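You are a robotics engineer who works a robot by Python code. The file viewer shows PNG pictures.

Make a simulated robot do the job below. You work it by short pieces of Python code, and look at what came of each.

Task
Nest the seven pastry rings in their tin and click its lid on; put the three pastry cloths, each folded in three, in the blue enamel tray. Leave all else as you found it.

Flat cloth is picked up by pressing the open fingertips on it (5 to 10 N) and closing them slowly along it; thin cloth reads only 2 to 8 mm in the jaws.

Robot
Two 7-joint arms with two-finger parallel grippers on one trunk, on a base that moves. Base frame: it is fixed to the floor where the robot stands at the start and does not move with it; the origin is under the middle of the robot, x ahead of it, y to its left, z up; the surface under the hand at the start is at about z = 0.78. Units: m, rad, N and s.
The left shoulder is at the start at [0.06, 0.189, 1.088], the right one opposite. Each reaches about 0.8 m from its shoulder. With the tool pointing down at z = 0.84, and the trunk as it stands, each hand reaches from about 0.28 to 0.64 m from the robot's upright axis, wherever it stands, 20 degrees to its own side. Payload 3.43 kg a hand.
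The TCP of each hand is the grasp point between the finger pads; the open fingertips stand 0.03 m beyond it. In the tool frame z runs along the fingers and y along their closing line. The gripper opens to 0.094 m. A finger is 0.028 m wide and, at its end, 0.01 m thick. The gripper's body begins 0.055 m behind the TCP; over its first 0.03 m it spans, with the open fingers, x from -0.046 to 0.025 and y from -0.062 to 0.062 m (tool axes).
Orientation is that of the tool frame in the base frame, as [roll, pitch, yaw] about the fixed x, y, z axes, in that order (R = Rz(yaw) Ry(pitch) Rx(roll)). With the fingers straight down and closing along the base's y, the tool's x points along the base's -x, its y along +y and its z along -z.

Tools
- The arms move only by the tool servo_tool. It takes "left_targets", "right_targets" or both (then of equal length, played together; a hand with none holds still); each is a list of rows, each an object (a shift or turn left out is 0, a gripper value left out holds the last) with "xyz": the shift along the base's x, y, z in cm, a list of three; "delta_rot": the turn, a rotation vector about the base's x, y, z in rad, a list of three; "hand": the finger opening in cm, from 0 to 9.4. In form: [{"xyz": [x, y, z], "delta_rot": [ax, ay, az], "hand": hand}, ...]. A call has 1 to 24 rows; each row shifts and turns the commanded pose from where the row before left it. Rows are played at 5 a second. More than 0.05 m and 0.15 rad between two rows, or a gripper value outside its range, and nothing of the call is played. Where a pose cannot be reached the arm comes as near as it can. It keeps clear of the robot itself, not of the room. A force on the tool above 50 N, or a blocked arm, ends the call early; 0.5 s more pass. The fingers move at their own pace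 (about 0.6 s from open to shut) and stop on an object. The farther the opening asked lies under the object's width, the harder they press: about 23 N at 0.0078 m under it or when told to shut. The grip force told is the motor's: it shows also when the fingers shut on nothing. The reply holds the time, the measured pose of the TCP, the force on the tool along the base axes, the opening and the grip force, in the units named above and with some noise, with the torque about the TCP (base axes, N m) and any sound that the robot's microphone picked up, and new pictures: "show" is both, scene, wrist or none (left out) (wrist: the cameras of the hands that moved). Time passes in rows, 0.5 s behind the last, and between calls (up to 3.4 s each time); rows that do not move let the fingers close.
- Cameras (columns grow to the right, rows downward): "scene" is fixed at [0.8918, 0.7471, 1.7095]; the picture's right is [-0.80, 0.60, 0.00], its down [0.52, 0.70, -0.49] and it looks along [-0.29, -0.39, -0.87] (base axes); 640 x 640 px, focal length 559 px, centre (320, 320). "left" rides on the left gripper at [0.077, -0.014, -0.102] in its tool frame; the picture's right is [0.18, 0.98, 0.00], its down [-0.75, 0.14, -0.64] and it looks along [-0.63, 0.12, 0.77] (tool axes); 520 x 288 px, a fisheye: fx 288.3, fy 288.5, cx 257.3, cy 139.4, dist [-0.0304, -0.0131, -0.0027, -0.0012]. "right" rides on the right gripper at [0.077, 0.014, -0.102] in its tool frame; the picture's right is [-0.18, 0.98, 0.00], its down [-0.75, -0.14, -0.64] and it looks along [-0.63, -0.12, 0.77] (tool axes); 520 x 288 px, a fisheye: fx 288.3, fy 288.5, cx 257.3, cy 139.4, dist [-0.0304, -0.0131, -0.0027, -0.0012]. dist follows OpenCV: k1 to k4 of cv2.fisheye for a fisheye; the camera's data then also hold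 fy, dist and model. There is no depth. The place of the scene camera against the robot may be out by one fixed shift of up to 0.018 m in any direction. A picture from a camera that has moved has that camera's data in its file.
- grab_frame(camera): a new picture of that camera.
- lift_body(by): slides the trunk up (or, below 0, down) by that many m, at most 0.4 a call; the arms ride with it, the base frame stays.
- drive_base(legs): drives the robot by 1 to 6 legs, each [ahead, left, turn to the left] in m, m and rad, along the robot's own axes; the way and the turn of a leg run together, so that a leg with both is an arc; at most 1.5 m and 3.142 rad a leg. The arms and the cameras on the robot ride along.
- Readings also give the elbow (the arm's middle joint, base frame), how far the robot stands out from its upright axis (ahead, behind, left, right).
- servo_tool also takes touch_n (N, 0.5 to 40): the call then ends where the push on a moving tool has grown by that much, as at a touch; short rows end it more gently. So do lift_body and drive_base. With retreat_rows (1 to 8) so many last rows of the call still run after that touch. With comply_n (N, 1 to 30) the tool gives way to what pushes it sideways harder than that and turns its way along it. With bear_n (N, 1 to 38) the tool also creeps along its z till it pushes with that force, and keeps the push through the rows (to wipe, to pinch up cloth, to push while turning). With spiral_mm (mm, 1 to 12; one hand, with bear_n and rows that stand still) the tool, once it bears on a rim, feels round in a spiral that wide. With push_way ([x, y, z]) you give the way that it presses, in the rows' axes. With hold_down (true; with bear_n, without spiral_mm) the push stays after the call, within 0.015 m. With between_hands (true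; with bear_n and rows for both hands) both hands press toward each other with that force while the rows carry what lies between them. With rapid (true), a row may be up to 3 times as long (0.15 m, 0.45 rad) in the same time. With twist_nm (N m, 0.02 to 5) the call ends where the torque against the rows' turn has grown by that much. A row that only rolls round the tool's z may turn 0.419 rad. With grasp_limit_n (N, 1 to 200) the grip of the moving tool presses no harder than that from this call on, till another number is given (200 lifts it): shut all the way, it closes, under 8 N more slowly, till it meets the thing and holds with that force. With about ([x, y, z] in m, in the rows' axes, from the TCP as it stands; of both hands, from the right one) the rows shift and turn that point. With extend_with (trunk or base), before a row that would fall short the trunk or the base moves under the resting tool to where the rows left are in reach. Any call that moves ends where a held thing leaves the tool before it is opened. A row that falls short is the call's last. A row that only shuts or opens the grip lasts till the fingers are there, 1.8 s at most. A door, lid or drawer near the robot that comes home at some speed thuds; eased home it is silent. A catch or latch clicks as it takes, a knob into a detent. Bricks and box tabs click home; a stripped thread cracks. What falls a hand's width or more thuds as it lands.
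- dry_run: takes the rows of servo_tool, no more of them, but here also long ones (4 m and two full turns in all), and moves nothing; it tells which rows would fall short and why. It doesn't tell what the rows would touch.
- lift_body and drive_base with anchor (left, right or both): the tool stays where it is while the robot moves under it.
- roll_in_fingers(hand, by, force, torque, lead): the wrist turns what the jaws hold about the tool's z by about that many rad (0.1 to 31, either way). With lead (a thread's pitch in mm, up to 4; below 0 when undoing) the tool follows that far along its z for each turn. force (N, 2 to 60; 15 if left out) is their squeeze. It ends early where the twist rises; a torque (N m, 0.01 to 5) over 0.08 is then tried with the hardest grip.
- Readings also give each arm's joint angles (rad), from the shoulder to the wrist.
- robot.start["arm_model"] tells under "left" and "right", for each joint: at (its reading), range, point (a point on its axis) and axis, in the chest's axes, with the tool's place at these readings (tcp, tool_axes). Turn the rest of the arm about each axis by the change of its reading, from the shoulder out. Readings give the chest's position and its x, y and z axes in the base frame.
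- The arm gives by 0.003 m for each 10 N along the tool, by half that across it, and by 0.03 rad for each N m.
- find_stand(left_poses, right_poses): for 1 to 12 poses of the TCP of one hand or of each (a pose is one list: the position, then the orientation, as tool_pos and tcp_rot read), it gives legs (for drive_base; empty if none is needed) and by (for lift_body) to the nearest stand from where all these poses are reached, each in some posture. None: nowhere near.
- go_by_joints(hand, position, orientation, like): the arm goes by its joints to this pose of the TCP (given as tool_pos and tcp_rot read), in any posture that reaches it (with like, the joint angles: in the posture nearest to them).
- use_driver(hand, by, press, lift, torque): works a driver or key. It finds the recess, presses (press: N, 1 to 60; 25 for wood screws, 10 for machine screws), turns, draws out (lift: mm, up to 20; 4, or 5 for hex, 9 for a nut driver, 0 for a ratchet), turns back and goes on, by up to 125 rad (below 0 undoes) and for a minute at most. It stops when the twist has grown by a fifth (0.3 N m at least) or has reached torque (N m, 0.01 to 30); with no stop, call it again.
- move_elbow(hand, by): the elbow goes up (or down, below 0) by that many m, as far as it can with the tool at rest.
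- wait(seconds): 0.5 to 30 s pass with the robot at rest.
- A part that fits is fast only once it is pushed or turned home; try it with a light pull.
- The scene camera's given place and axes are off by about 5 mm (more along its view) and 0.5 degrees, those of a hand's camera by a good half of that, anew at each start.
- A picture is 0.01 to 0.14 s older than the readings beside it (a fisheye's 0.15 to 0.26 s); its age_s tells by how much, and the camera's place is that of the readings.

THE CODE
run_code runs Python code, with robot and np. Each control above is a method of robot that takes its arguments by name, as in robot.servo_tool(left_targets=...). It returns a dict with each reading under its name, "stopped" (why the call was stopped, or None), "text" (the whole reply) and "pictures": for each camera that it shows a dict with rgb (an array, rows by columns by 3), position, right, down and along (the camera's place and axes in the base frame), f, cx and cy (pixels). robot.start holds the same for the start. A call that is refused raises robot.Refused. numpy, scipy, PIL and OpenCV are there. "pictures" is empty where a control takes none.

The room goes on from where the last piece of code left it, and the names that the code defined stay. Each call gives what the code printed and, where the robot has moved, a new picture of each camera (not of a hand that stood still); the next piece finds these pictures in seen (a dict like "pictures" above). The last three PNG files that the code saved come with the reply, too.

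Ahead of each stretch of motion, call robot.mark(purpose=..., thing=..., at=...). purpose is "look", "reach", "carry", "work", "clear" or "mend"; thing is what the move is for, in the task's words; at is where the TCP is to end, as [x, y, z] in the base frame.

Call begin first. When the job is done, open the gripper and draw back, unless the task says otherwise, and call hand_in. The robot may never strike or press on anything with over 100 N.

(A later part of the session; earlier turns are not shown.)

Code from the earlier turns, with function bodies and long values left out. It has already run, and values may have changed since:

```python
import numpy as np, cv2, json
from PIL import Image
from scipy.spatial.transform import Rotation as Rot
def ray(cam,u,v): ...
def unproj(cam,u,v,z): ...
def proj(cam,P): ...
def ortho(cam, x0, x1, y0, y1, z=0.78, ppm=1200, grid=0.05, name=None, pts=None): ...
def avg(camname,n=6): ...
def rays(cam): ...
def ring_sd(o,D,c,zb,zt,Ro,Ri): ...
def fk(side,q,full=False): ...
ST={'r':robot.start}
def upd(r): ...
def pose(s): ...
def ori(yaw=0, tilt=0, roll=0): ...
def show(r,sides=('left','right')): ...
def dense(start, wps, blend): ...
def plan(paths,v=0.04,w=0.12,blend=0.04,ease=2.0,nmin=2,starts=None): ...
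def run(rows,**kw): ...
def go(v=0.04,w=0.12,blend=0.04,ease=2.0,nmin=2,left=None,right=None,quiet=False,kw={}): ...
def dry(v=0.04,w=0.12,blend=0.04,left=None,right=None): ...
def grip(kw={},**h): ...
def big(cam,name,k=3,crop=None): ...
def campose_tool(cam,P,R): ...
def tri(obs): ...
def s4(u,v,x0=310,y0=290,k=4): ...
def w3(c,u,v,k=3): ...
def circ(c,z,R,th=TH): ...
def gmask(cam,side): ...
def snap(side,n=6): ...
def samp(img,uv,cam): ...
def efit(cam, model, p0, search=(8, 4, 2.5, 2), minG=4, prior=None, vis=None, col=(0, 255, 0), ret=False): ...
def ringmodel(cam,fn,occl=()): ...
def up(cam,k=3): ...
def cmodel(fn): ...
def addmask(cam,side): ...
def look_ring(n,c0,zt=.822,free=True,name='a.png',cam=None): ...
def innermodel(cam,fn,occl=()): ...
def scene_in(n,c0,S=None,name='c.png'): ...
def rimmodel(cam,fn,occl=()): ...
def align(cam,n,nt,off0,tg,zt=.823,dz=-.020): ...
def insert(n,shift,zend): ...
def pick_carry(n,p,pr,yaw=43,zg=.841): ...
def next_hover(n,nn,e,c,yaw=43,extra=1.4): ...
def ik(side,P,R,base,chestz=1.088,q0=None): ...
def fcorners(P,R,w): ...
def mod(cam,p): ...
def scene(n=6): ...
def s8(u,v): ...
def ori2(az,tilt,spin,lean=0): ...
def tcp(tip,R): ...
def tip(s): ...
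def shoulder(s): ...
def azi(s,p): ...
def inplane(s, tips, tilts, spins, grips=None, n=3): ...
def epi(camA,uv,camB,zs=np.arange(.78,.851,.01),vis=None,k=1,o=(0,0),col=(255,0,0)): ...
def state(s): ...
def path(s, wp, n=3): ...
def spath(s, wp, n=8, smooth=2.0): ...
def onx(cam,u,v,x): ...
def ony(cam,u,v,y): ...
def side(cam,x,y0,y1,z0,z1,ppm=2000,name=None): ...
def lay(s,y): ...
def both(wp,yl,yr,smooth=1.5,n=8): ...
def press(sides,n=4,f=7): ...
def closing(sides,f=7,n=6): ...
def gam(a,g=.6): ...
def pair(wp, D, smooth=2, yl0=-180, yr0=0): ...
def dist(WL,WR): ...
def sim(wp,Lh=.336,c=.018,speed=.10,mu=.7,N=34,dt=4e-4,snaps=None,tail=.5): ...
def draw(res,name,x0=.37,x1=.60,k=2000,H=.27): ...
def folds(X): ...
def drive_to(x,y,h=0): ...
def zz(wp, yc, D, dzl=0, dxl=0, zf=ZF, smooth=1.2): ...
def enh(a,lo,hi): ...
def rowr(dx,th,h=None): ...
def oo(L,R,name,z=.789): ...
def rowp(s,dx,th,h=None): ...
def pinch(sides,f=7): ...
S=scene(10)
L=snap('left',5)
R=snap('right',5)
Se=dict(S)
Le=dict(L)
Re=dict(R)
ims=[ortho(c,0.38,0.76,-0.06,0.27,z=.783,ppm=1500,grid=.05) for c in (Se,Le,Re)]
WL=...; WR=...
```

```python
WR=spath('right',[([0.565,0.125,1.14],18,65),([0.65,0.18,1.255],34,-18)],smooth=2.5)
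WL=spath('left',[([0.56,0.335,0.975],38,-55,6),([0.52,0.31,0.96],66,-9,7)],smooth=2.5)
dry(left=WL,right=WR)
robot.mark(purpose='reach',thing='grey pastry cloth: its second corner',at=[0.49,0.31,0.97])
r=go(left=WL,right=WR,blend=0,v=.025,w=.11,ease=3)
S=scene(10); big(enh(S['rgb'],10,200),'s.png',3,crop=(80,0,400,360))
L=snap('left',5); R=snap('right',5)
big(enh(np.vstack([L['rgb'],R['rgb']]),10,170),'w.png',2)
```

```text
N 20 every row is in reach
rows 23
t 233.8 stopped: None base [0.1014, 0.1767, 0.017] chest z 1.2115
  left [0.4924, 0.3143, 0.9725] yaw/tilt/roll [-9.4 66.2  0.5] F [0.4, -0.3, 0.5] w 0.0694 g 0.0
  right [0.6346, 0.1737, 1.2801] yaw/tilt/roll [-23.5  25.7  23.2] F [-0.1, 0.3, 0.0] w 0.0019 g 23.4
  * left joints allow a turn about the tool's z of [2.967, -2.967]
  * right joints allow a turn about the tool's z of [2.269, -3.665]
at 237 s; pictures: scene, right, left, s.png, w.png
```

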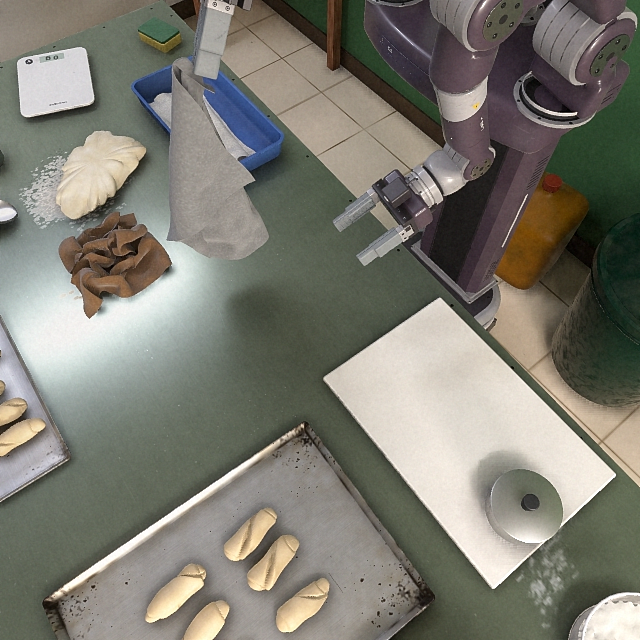

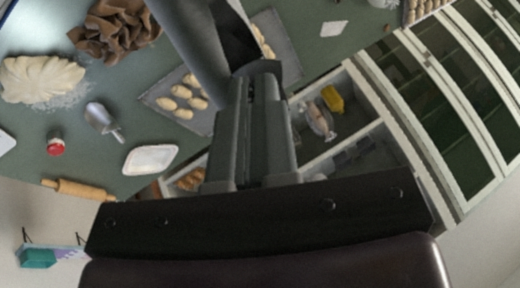

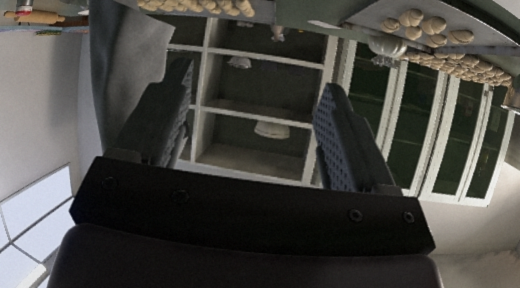

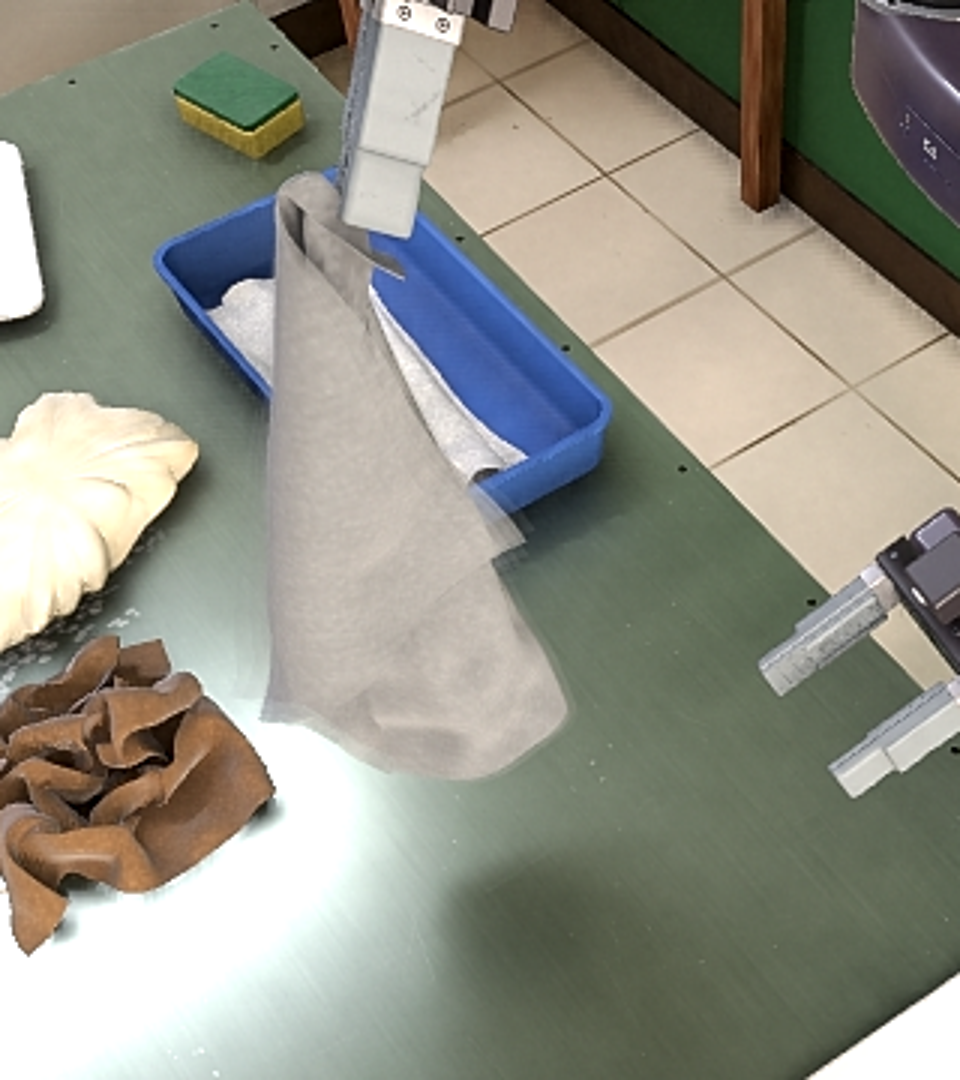

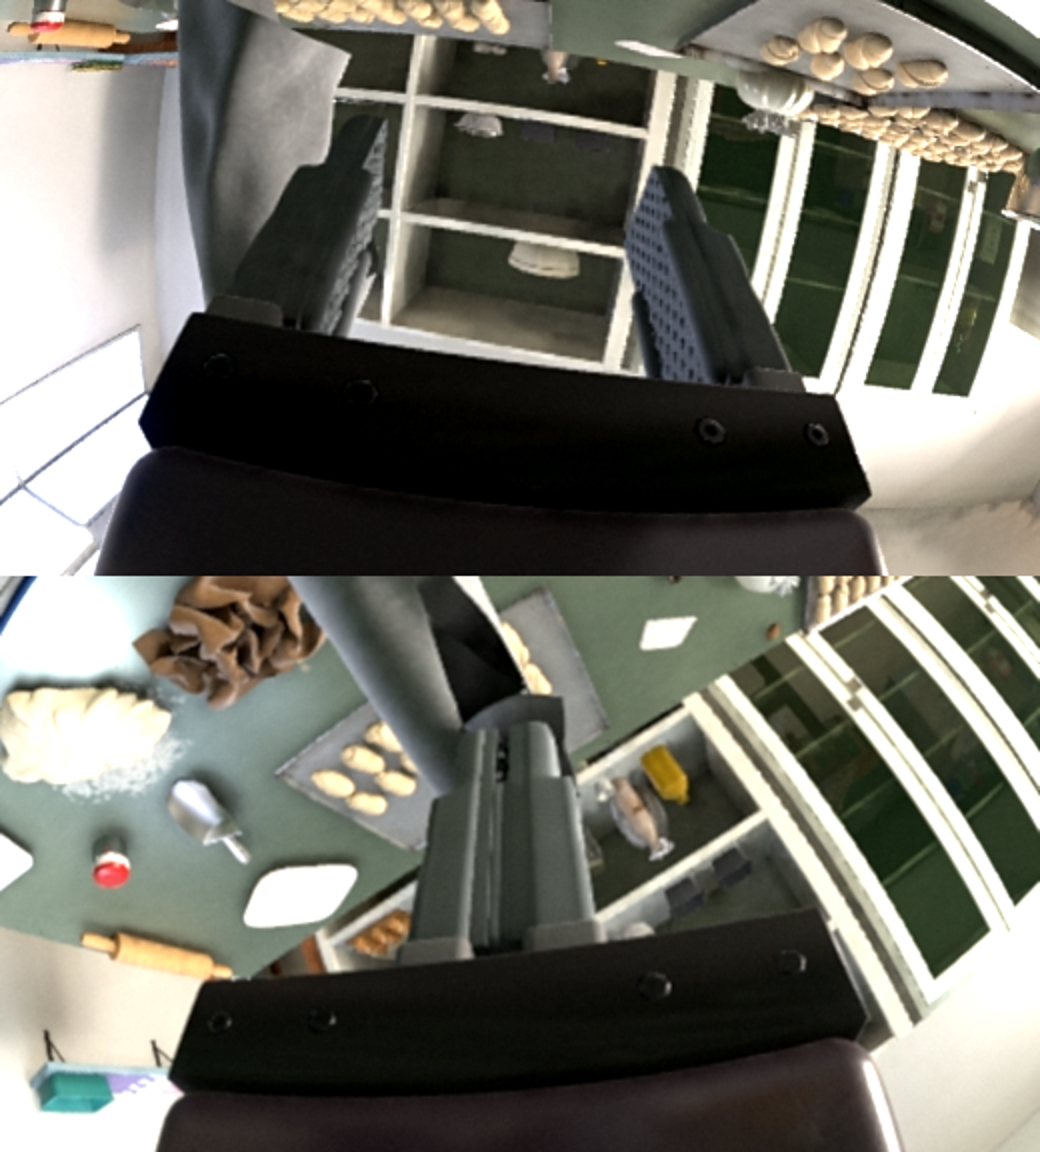

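```python
fr=[scene(1) for _ in range(4)]
big(np.hstack([enh(f['rgb'][120:270,160:290],10,200) for f in fr]),'f.png',2.4)
S=scene(6); big(enh(S['rgb'],40,200),'s.png',5,crop=(150,50,290,270))
L=snap('left',5); big(enh(L['rgb'],10,170)[0:170,60:260],'w.png',5)
```

```text
at 237 s; pictures: f.png, s.png, w.png
```

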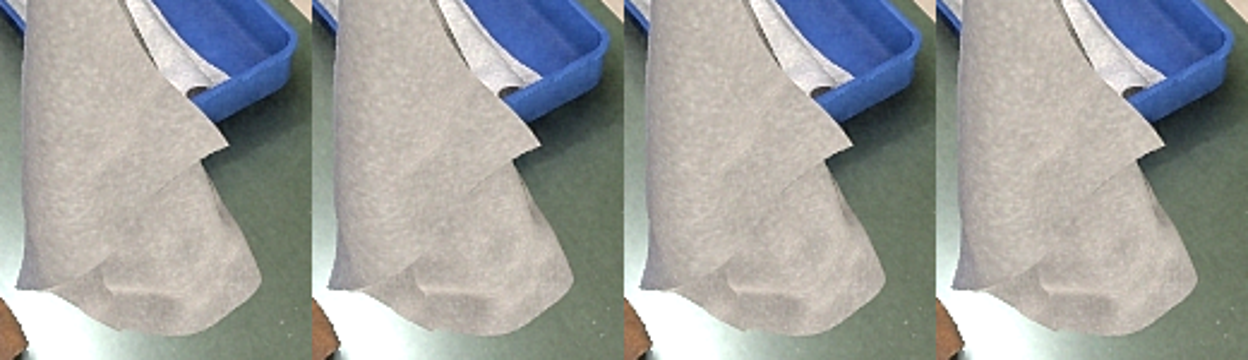

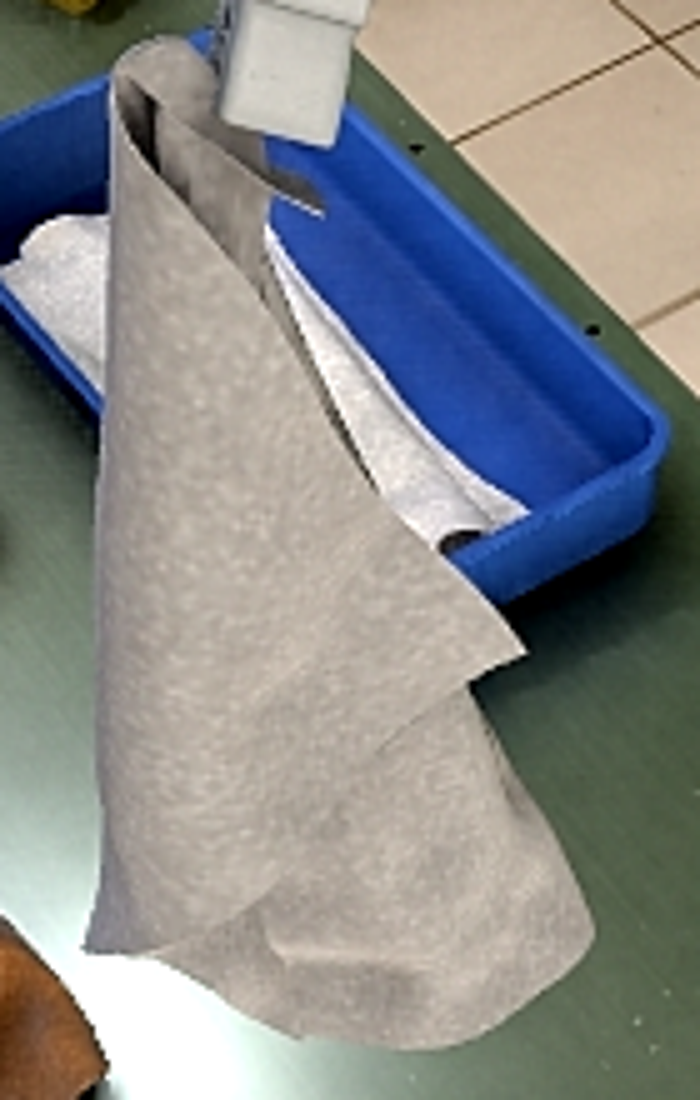

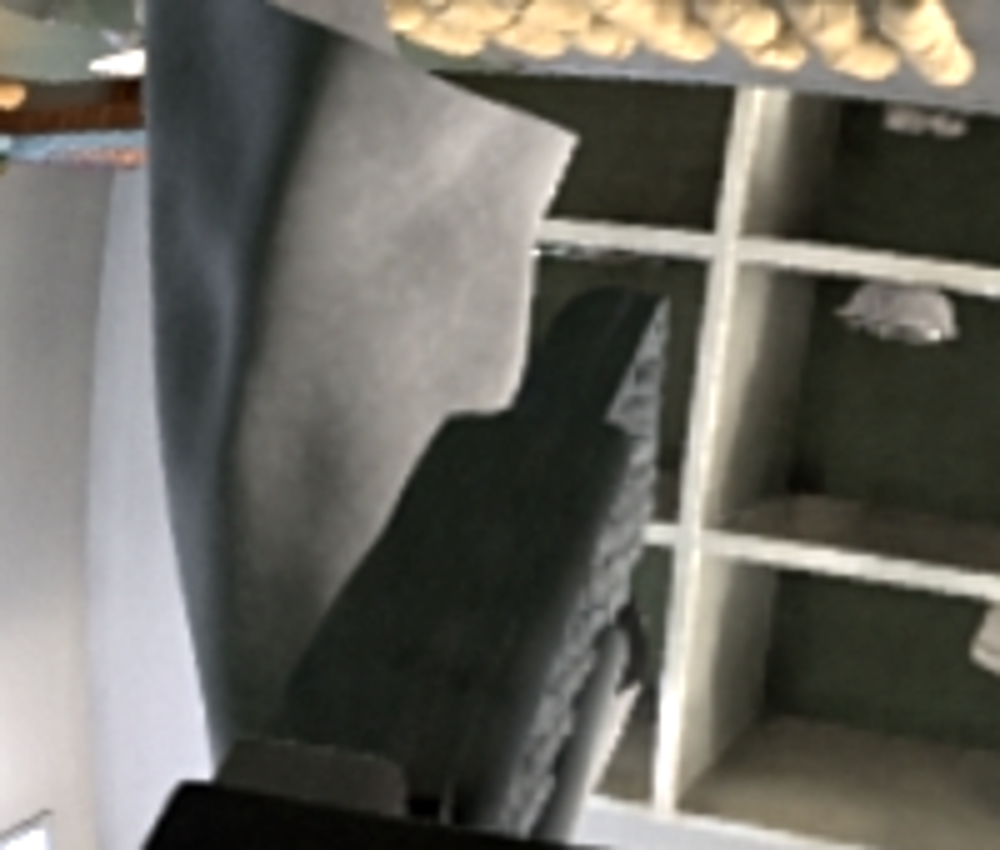

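```python
def curve3(cA,ptsA,cB,polyB):
    # for each pixel of A, the place on B's polyline whose ray meets best
    pb=np.array(polyB,float); t=np.linspace(0,len(pb)-1,200); Q=np.stack([np.interp(t,np.arange(len(pb)),pb[:,i]) for i in (0,1)],-1); out=[]
    for u,v in ptsA:
        res=[tri([(cA,u,v),(cB,q[0],q[1])]) for q in Q]; k=int(np.argmin([r_[1][0] for r_ in res])); out.append(res[k][0]); print(res[k][0].round(3),res[k][1],'t=%.2f'%t[k])
    return np.array(out)
s5=lambda p:(150+p[0]/5,50+p[1]/5); l5=lambda p:(60+p[0]/5,p[1]/5)
print('D',tri([(S,*s5((527,655))),(L,*l5((578,136)))]))
print('edge to A'); E1=curve3(L,[l5(p) for p in((556,185),(535,235),(528,320),(520,395))],S,[s5(p) for p in((527,655),(490,605),(440,548),(380,495),(320,390),(262,295))])
print('edge to B'); E2=curve3(L,[l5(p) for p in((505,103),(430,70),(350,35),(270,0))],S,[s5(p) for p in((527,655),(468,682),(380,750),(280,880),(215,930))])
```

```text
D (array([0.59819517, 0.18259853, 0.96348363]), [58.8, 58.8])
edge to A
[0.601 0.182 0.97 ] [54.6, 54.6] t=0.00
[0.603 0.182 0.977] [50.5, 50.5] t=0.00
[0.607 0.185 0.989] [45.3, 45.3] t=0.00
[0.61  0.188 1.   ] [40.4, 40.4] t=0.00
edge to B
[0.716 0.14  0.921] [23.0, 23.0] t=4.00
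[0.711 0.123 0.91 ] [16.9, 16.9] t=4.00
[0.705 0.105 0.897] [10.3, 10.3] t=4.00
[0.699 0.086 0.884] [3.5, 3.5] t=4.00
at 237 s; pictures: none, as the robot has not moved
```

```python
a=np.array(Image.fromarray(enh(L['rgb'],5,130)[0:200,60:300]).resize((1200,1000),Image.BICUBIC))
A_=tip('right')
for nm,p,col in (('D',(527,655),(255,0,0)),('e',(380,495),(0,255,0)),('r',(595,940),(0,255,255)),('l',(85,948),(255,0,255))):
    for z in np.arange(.80,1.16,.02):
        P=unproj(S,*s5(p),z); u=proj(L,P[None])[0]; q=(int((u[0]-60)*5),int(u[1]*5))
        cv2.circle(a,q,3,col,-1); cv2.putText(a,'%.2f'%z,(q[0]+5,q[1]),0,.4,col,1)
        if nm=='D': print(P.round(3),round(np.linalg.norm(P-A_),3))
Image.fromarray(a).save('w.png')
b=np.array(Image.fromarray(enh(S['rgb'],40,200)[50:280,140:300]).resize((800,1150),Image.BICUBIC))
o,d=L['position'],None
for z in np.arange(.86,.935,.005):
    P=unproj(L,*l5((578,136)),z); u=proj(S,P[None])[0]; q=(int((u[0]-140)*5),int((u[1]-50)*5)); cv2.circle(b,q,3,(255,0,0),-1); cv2.putText(b,'%.2f %.2f %.3f'%tuple(P),(q[0]+5,q[1]),0,.4,(255,0,0),1)
Image.fromarray(b).save('s.png'); print(L['position'],A_)
```

```text
[ 0.494 -0.032  0.8  ] 0.526
[ 0.503 -0.015  0.82 ] 0.499
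[0.512 0.002 0.84 ] 0.473
[0.521 0.019 0.86 ] 0.446
[0.53  0.036 0.88 ] 0.42
[0.539 0.053 0.9  ] 0.393
[0.548 0.07  0.92 ] 0.367
[0.557 0.087 0.94 ] 0.342
[0.566 0.104 0.96 ] 0.316
[0.575 0.121 0.98 ] 0.291
[0.584 0.139 1.   ] 0.267
[0.593 0.156 1.02 ] 0.243
[0.602 0.173 1.04 ] 0.221
[0.611 0.19  1.06 ] 0.2
[0.62  0.207 1.08 ] 0.18
[0.629 0.224 1.1  ] 0.163
[0.638 0.241 1.12 ] 0.149
[0.647 0.258 1.14 ] 0.139
[0.3682 0.3194 0.9427] [0.65028332 0.17976538 1.25525559]
at 237 s; pictures: w.png, s.png
```

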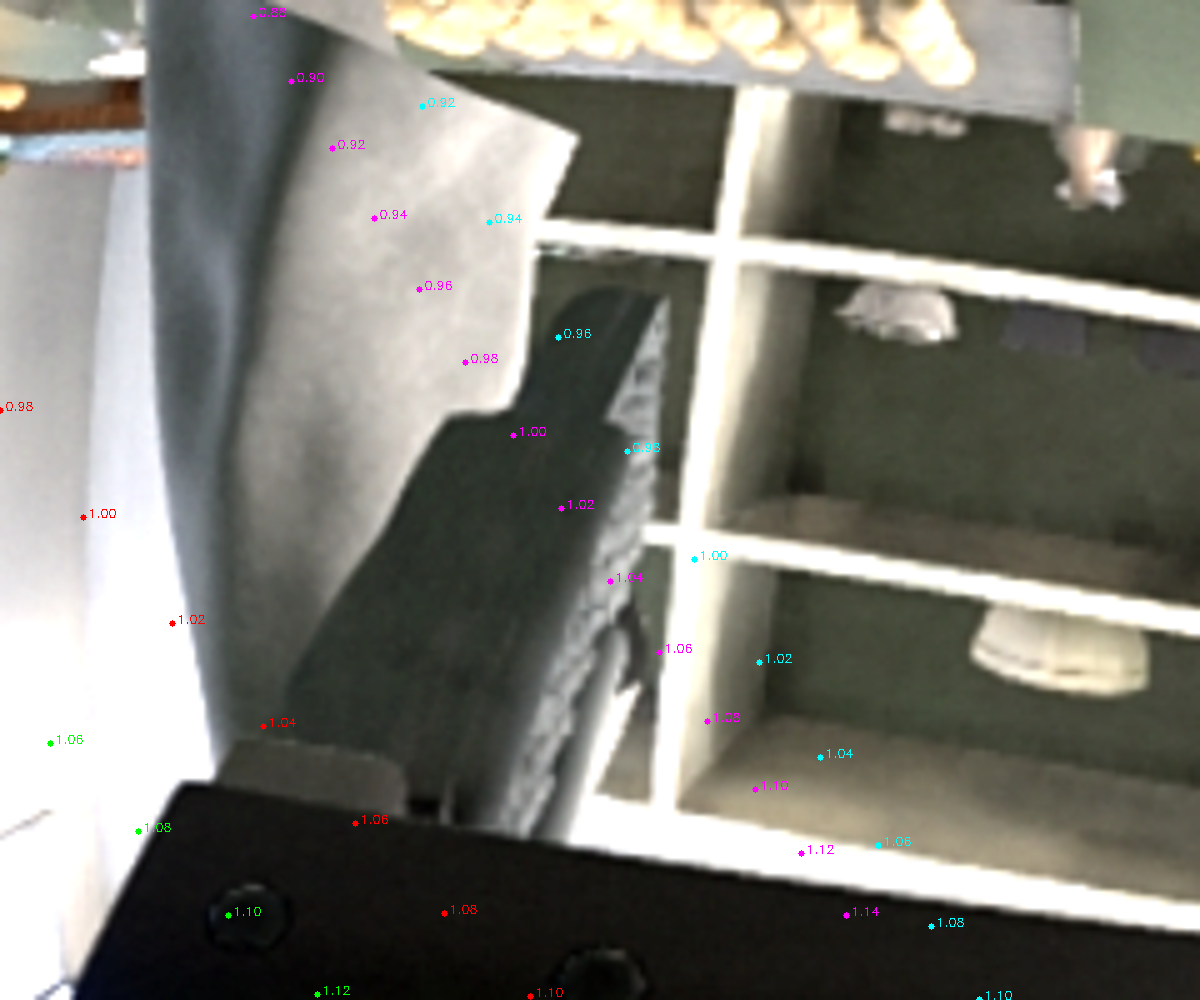

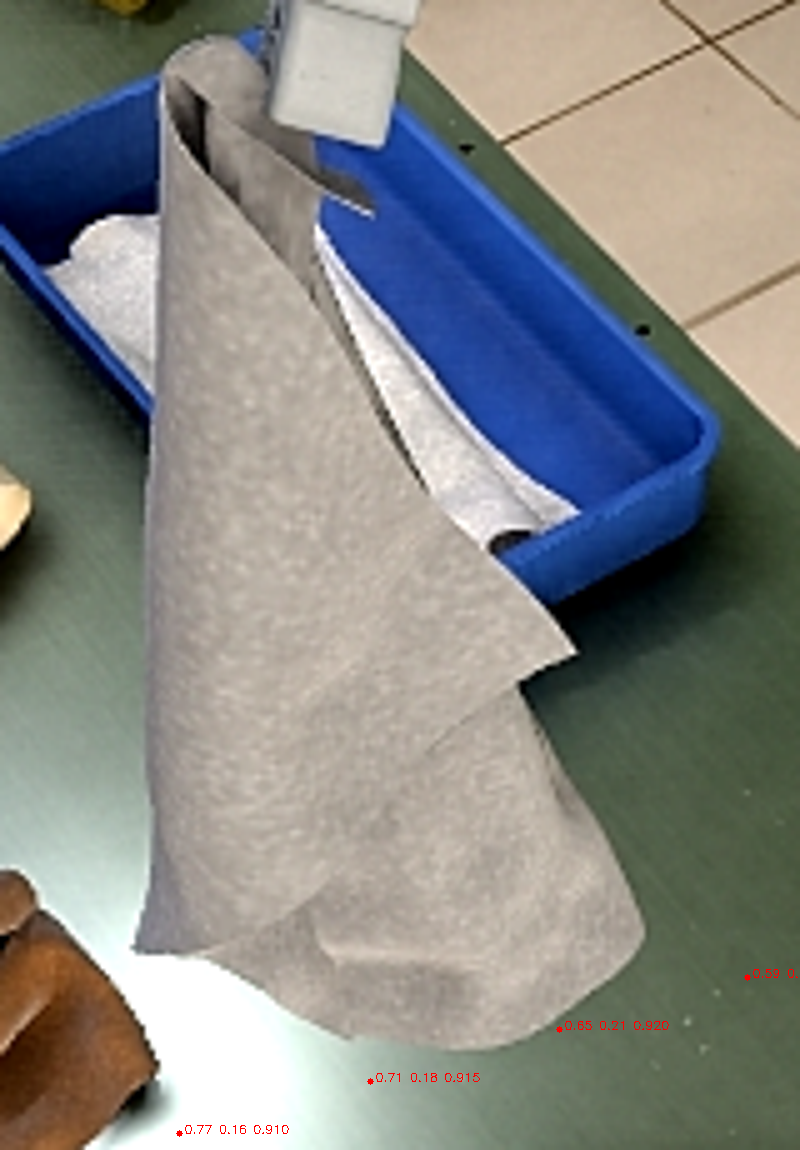

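```python
for z in (.95,.97,.99): print(unproj(S,*s5((85,948)),z).round(3),unproj(S,*s5((280,880)),z+.02).round(3))
Rg=ori(-12,70); d=Rg.apply([0,0,1]); print(d)
T=np.array([.609,.175,1.059])-.07*d
WL=[(tcp(T,Rg),Rg,6.0)]
dry(left=WL); dry(left=WL+[(tcp(T+.1*d,Rg),Rg,4.0)])
robot.mark(purpose='reach',thing='grey pastry cloth: its second corner',at=[float(x) for x in tcp(T,Rg).round(3)])
r=go(left=WL,blend=0,v=.03,ease=2)
S=scene(6); big(enh(S['rgb'],40,200),'s.png',5,crop=(150,50,350,270))
L1=snap('left',6); big(enh(L1['rgb'],5,150)[0:200,120:400],'w.png',4)
```

```text
[0.752 0.115 0.95 ] [0.69  0.146 0.97 ]
[0.755 0.132 0.97 ] [0.696 0.162 0.99 ]
[0.759 0.148 0.99 ] [0.702 0.178 1.01 ]
[ 0.91915808 -0.19537308 -0.34202014]
N 7 every row is in reach
N 9 every row is in reach
rows 8
t 238.6 stopped: None base [0.1014, 0.1767, 0.017] chest z 1.2113
  left [0.517, 0.1939, 1.0937] yaw/tilt/roll [-11.6  69.4  -0.1] F [0.3, 0.1, 0.0] w 0.0605 g 0.0
  * left joints allow a turn about the tool's z of [2.967, -3.142]
at 239 s; pictures: scene, left, s.png, w.png
```

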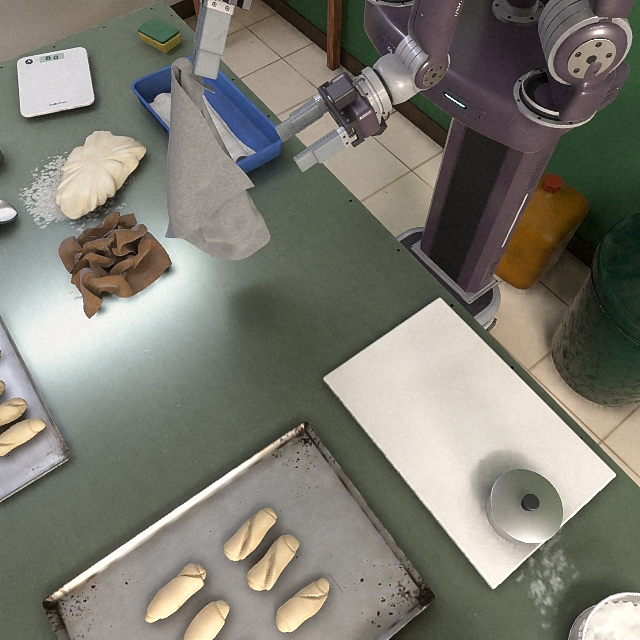

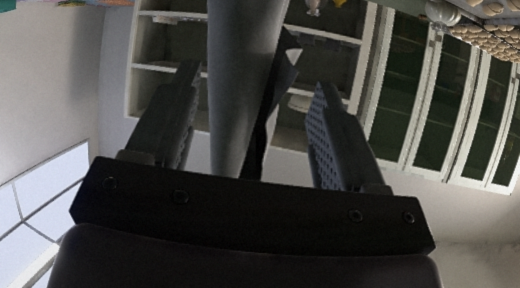

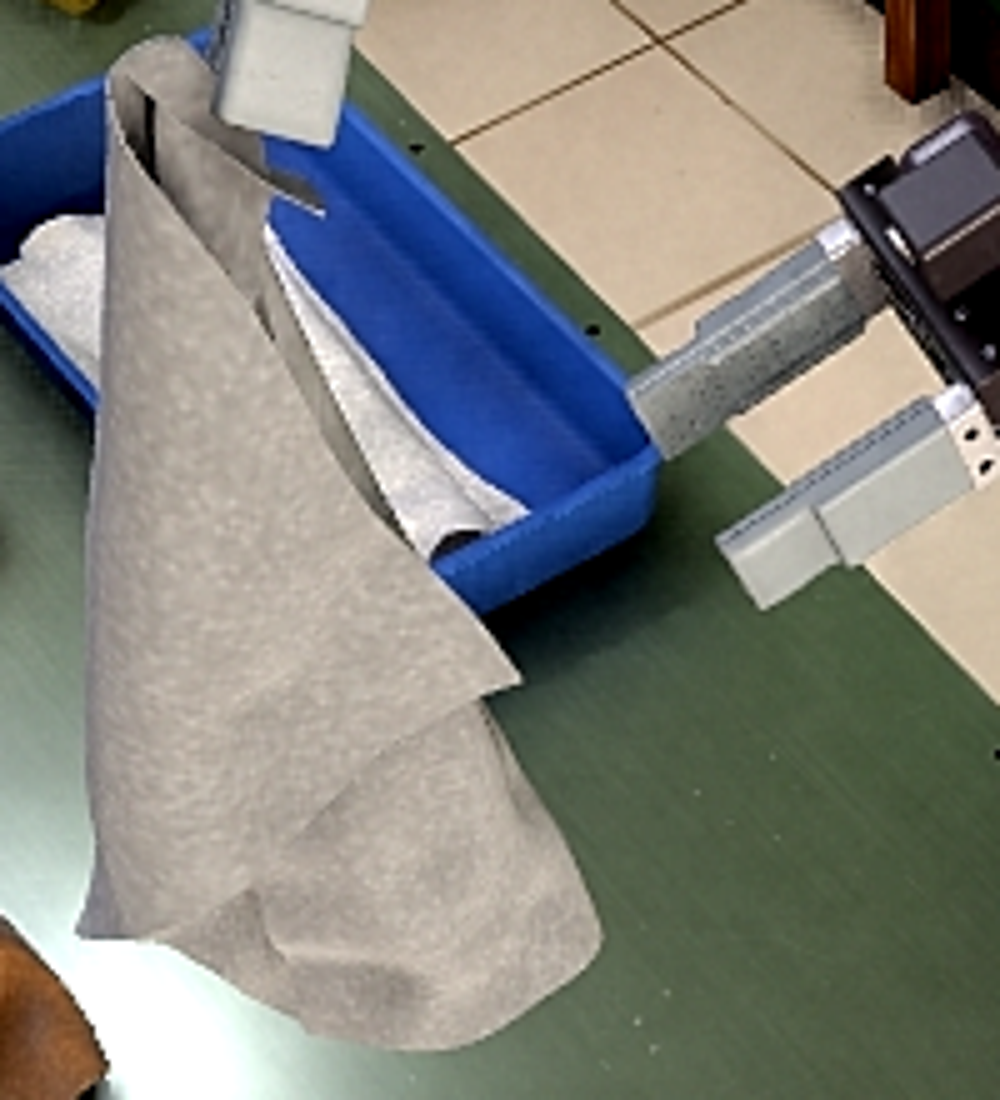

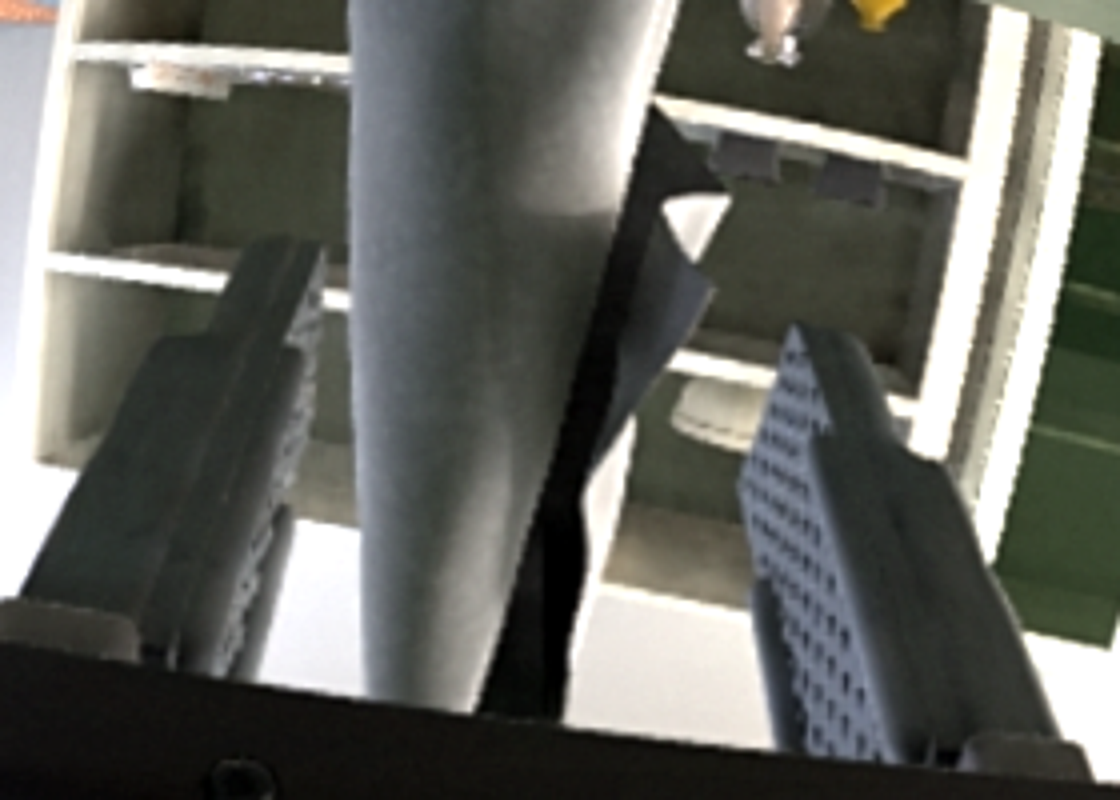

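```python
S=scene(6); L1=snap('left',8)
l4=lambda p:(120+p[0]/4,p[1]/4)
Dp=tri([(S,*s5((521,683))),(L1,*l4((715,290)))]); print(Dp)
print('edge to A'); E1=curve3(L1,[l4(p) for p in((690,330),(660,375),(625,425),(590,470),(583,530),(570,680))],S,[s5(p) for p in((521,683),(480,620),(425,560),(385,520),(325,435),(265,320),(200,230))])
print('edge to B'); E2=curve3(L1,[l4(p) for p in((690,260),(675,232),(661,205),(730,195))],S,[s5(p) for p in((521,683),(478,697),(370,770),(290,840),(170,935),(110,938),(76,935))])
print('A-C edge (bright line)'); 
for p in ((680,0),(640,140),(600,280),(560,420),(520,570),(478,715)):
    print([unproj(L1,*l4(p),z).round(3) for z in ()], end='')
print(tip('left'))
big(enh(L1['rgb'],3,70)[0:200,190:330],'w.png',5.5)
big(enh(S['rgb'],60,190),'s.png',5,crop=(150,50,350,270))
```

```text
(array([0.62407255, 0.20904564, 1.07316696]), [0.2, 0.2])
edge to A
[0.626 0.206 1.083] [0.1, 0.1] t=0.42
[0.629 0.201 1.093] [0.1, 0.1] t=0.90
[0.634 0.196 1.106] [0.0, 0.0] t=1.48
[0.64  0.19  1.119] [0.0, 0.0] t=2.11
[0.647 0.191 1.134] [0.1, 0.1] t=2.83
[0.663 0.194 1.179] [0.1, 0.1] t=4.04
edge to B
[0.634 0.203 1.069] [0.0, 0.0] t=0.87
[0.63  0.199 1.064] [0.0, 0.0] t=0.75
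[0.626 0.195 1.059] [0.0, 0.0] t=0.57
[0.746 0.21  1.053] [0.0, 0.0] t=3.92
A-C edge (bright line)
[][][][][][][0.54449514 0.18820343 1.08313751]
at 239 s; pictures: w.png, s.png
```

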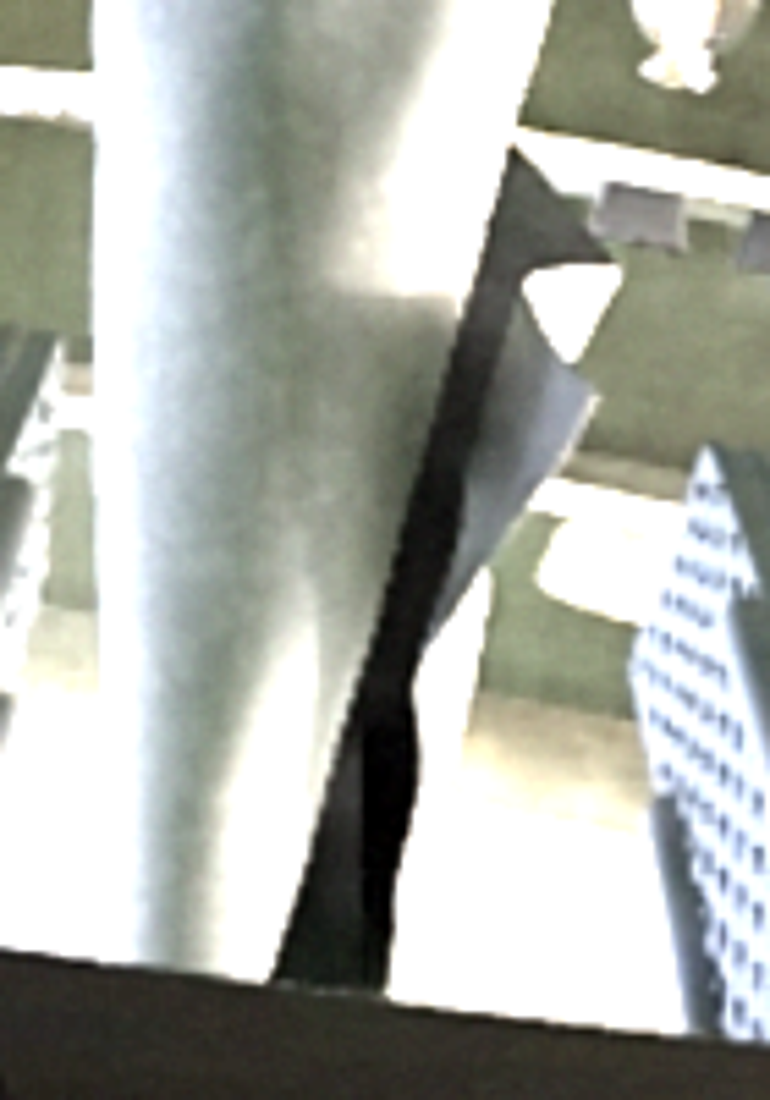

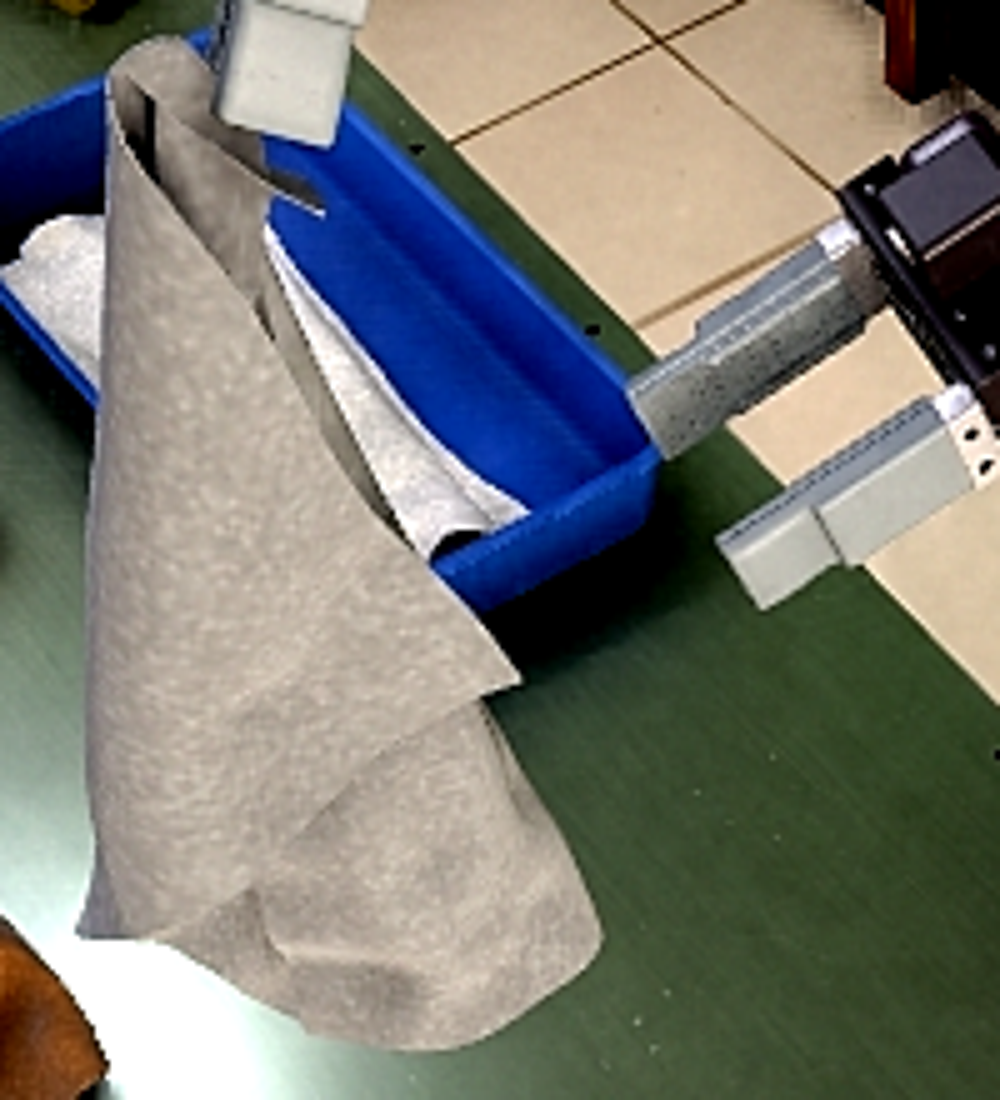

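```python
p,Rl=pose('left'); w=ST['r']['left_width']
a=np.array(Image.fromarray(enh(S['rgb'],40,200)[110:200,260:340]).resize((800,900),Image.BICUBIC))
for sg in(-1,1):
    for xx in(-.014,.014):
        for yy in (w/2,w/2+.008):
            u=proj(S,(p+Rl.apply([xx,sg*yy,.03]))[None])[0]; cv2.circle(a,(int((u[0]-260)*10),int((u[1]-110)*10)),3,(255,0,0),-1)
Image.fromarray(a).save('s.png')
e1=E1[1]-Dp[0]; e1/=np.linalg.norm(e1); print(e1)
e1=np.array([.26,-.36,.895]); e1/=np.linalg.norm(e1)
h=np.array([np.cos(np.radians(-21)),np.sin(np.radians(-21)),0]); z=h-np.array([0,0,1])*(h@e1)/e1[2]; z/=np.linalg.norm(z); x=-e1; y=np.cross(z,x)
Rg=Rot.from_matrix(np.stack([x,y,z],1)); print(z,y)
P=Dp[0]+.016*e1; T=P+.023*z+.011*y
WL=[(tcp(T-.045*z,Rg),Rg,3.4),(tcp(T,Rg),Rg,3.4)]
print(T); dry(left=WL)
```

```text
[ 0.23254529 -0.34641657  0.90880044]
[ 0.86216728 -0.33095501 -0.38358357] [0.43468077 0.87214582 0.22453128]
[0.65284758 0.20526216 1.08114711]
N 7 every row is in reach
at 239 s; pictures: scene, s.png
```

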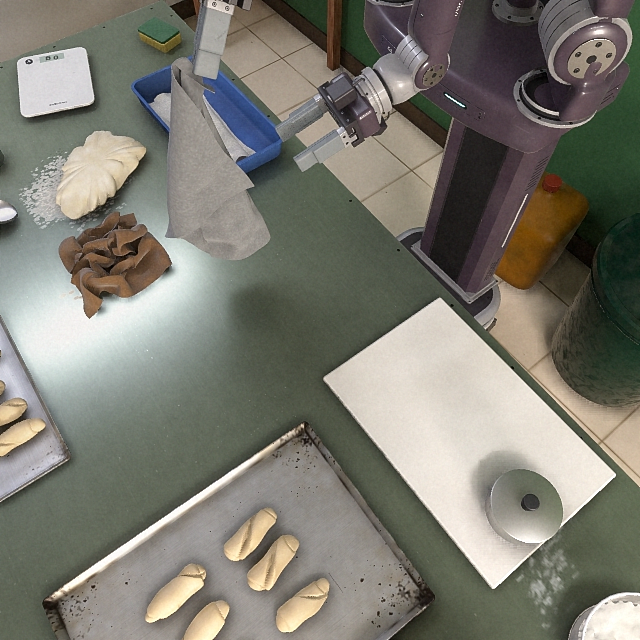

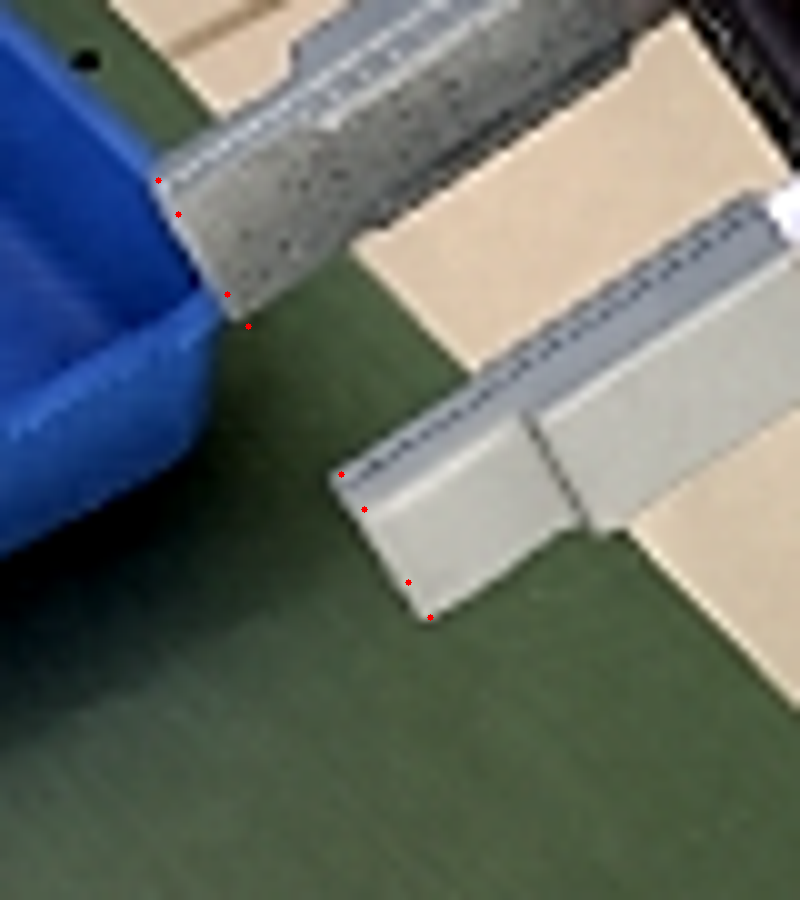

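```python
robot.mark(purpose='reach',thing='grey pastry cloth: its second corner',at=[float(x) for x in tcp(T,Rg).round(3)])
r=go(left=WL,blend=.02,v=.016,w=.08,ease=2.5)
S=scene(5); big(enh(S['rgb'],40,200),'s.png',6,crop=(190,110,330,250))
L1=snap('left',5); big(enh(L1['rgb'],3,110)[0:200,140:400],'w.png',4)
```

```text
rows 11
t 241.1 stopped: None base [0.1014, 0.1767, 0.017] chest z 1.2114
  left [0.6268, 0.2147, 1.0916] yaw/tilt/roll [-54.6  64.   30.7] F [0.1, -0.1, 0.1] w 0.0344 g 0.1
  * left joints allow a turn about the tool's z of [2.793, -3.142]
at 242 s; pictures: scene, left, s.png, w.png
```

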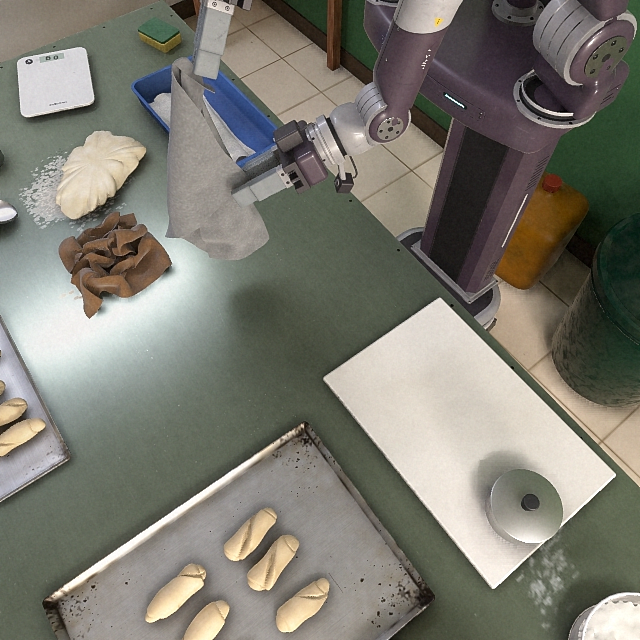

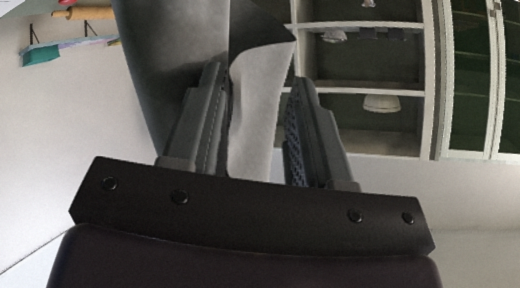

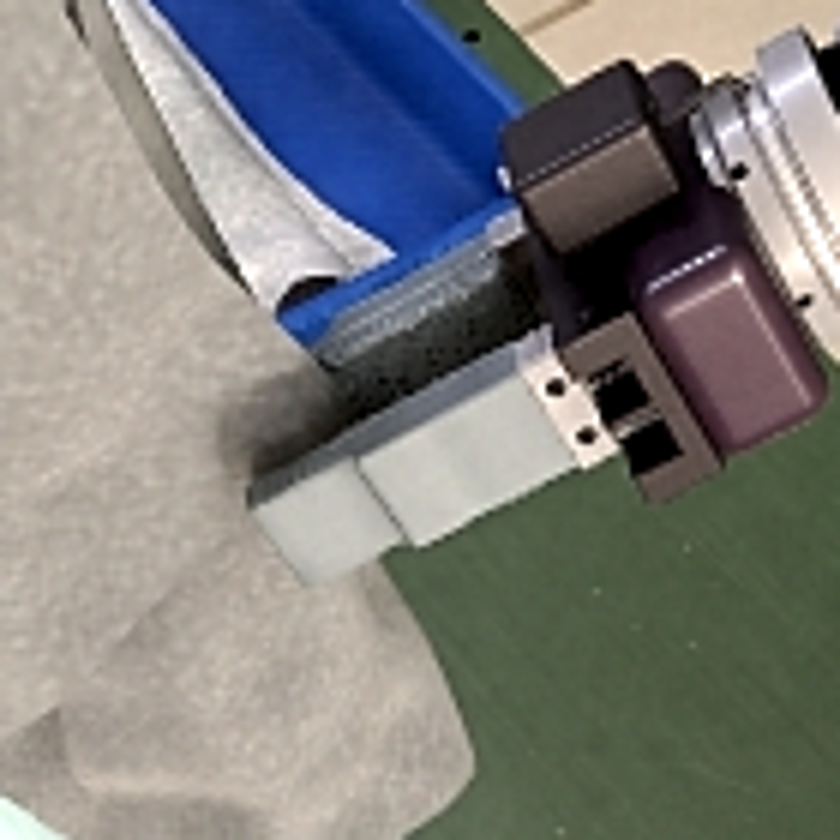

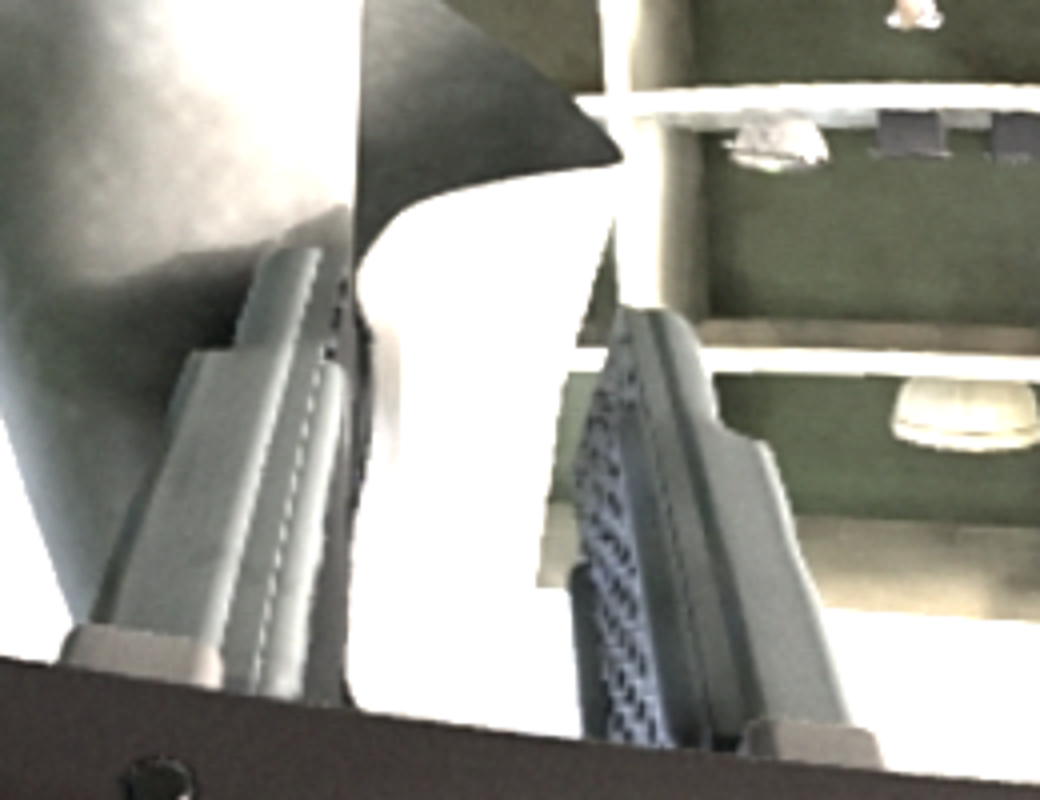

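```python
robot.mark(purpose='work',thing='grey pastry cloth: grip its second corner',at=[float(x) for x in (tcp(T,Rg)-.011*y).round(3)])
dv=(-.011*y+.003*z)*100
r=run({'left':[{'xyz':[round(float(c),3) for c in dv*.35],'hand':2.4},{'xyz':[round(float(c),3) for c in dv*.35],'hand':1.3},{'xyz':[round(float(c),3) for c in dv*.3],'hand':0},{}]}); show(r,('left',))
S=scene(4); big(enh(S['rgb'],40,200),'s.png',6,crop=(190,110,330,250))
L1=snap('left',4); big(enh(L1['rgb'],3,170)[0:200,140:400],'w.png',4)
```

```text
t 242.8 stopped: None base [0.1014, 0.1767, 0.017] chest z 1.2114
  left [0.6247, 0.2046, 1.0888] yaw/tilt/roll [-54.5  63.9  30.5] F [0.4, -0.1, 0.5] w 0.0019 g 23.6
  * left joints allow a turn about the tool's z of [2.793, -3.142]
at 243 s; pictures: scene, left, s.png, w.png
```

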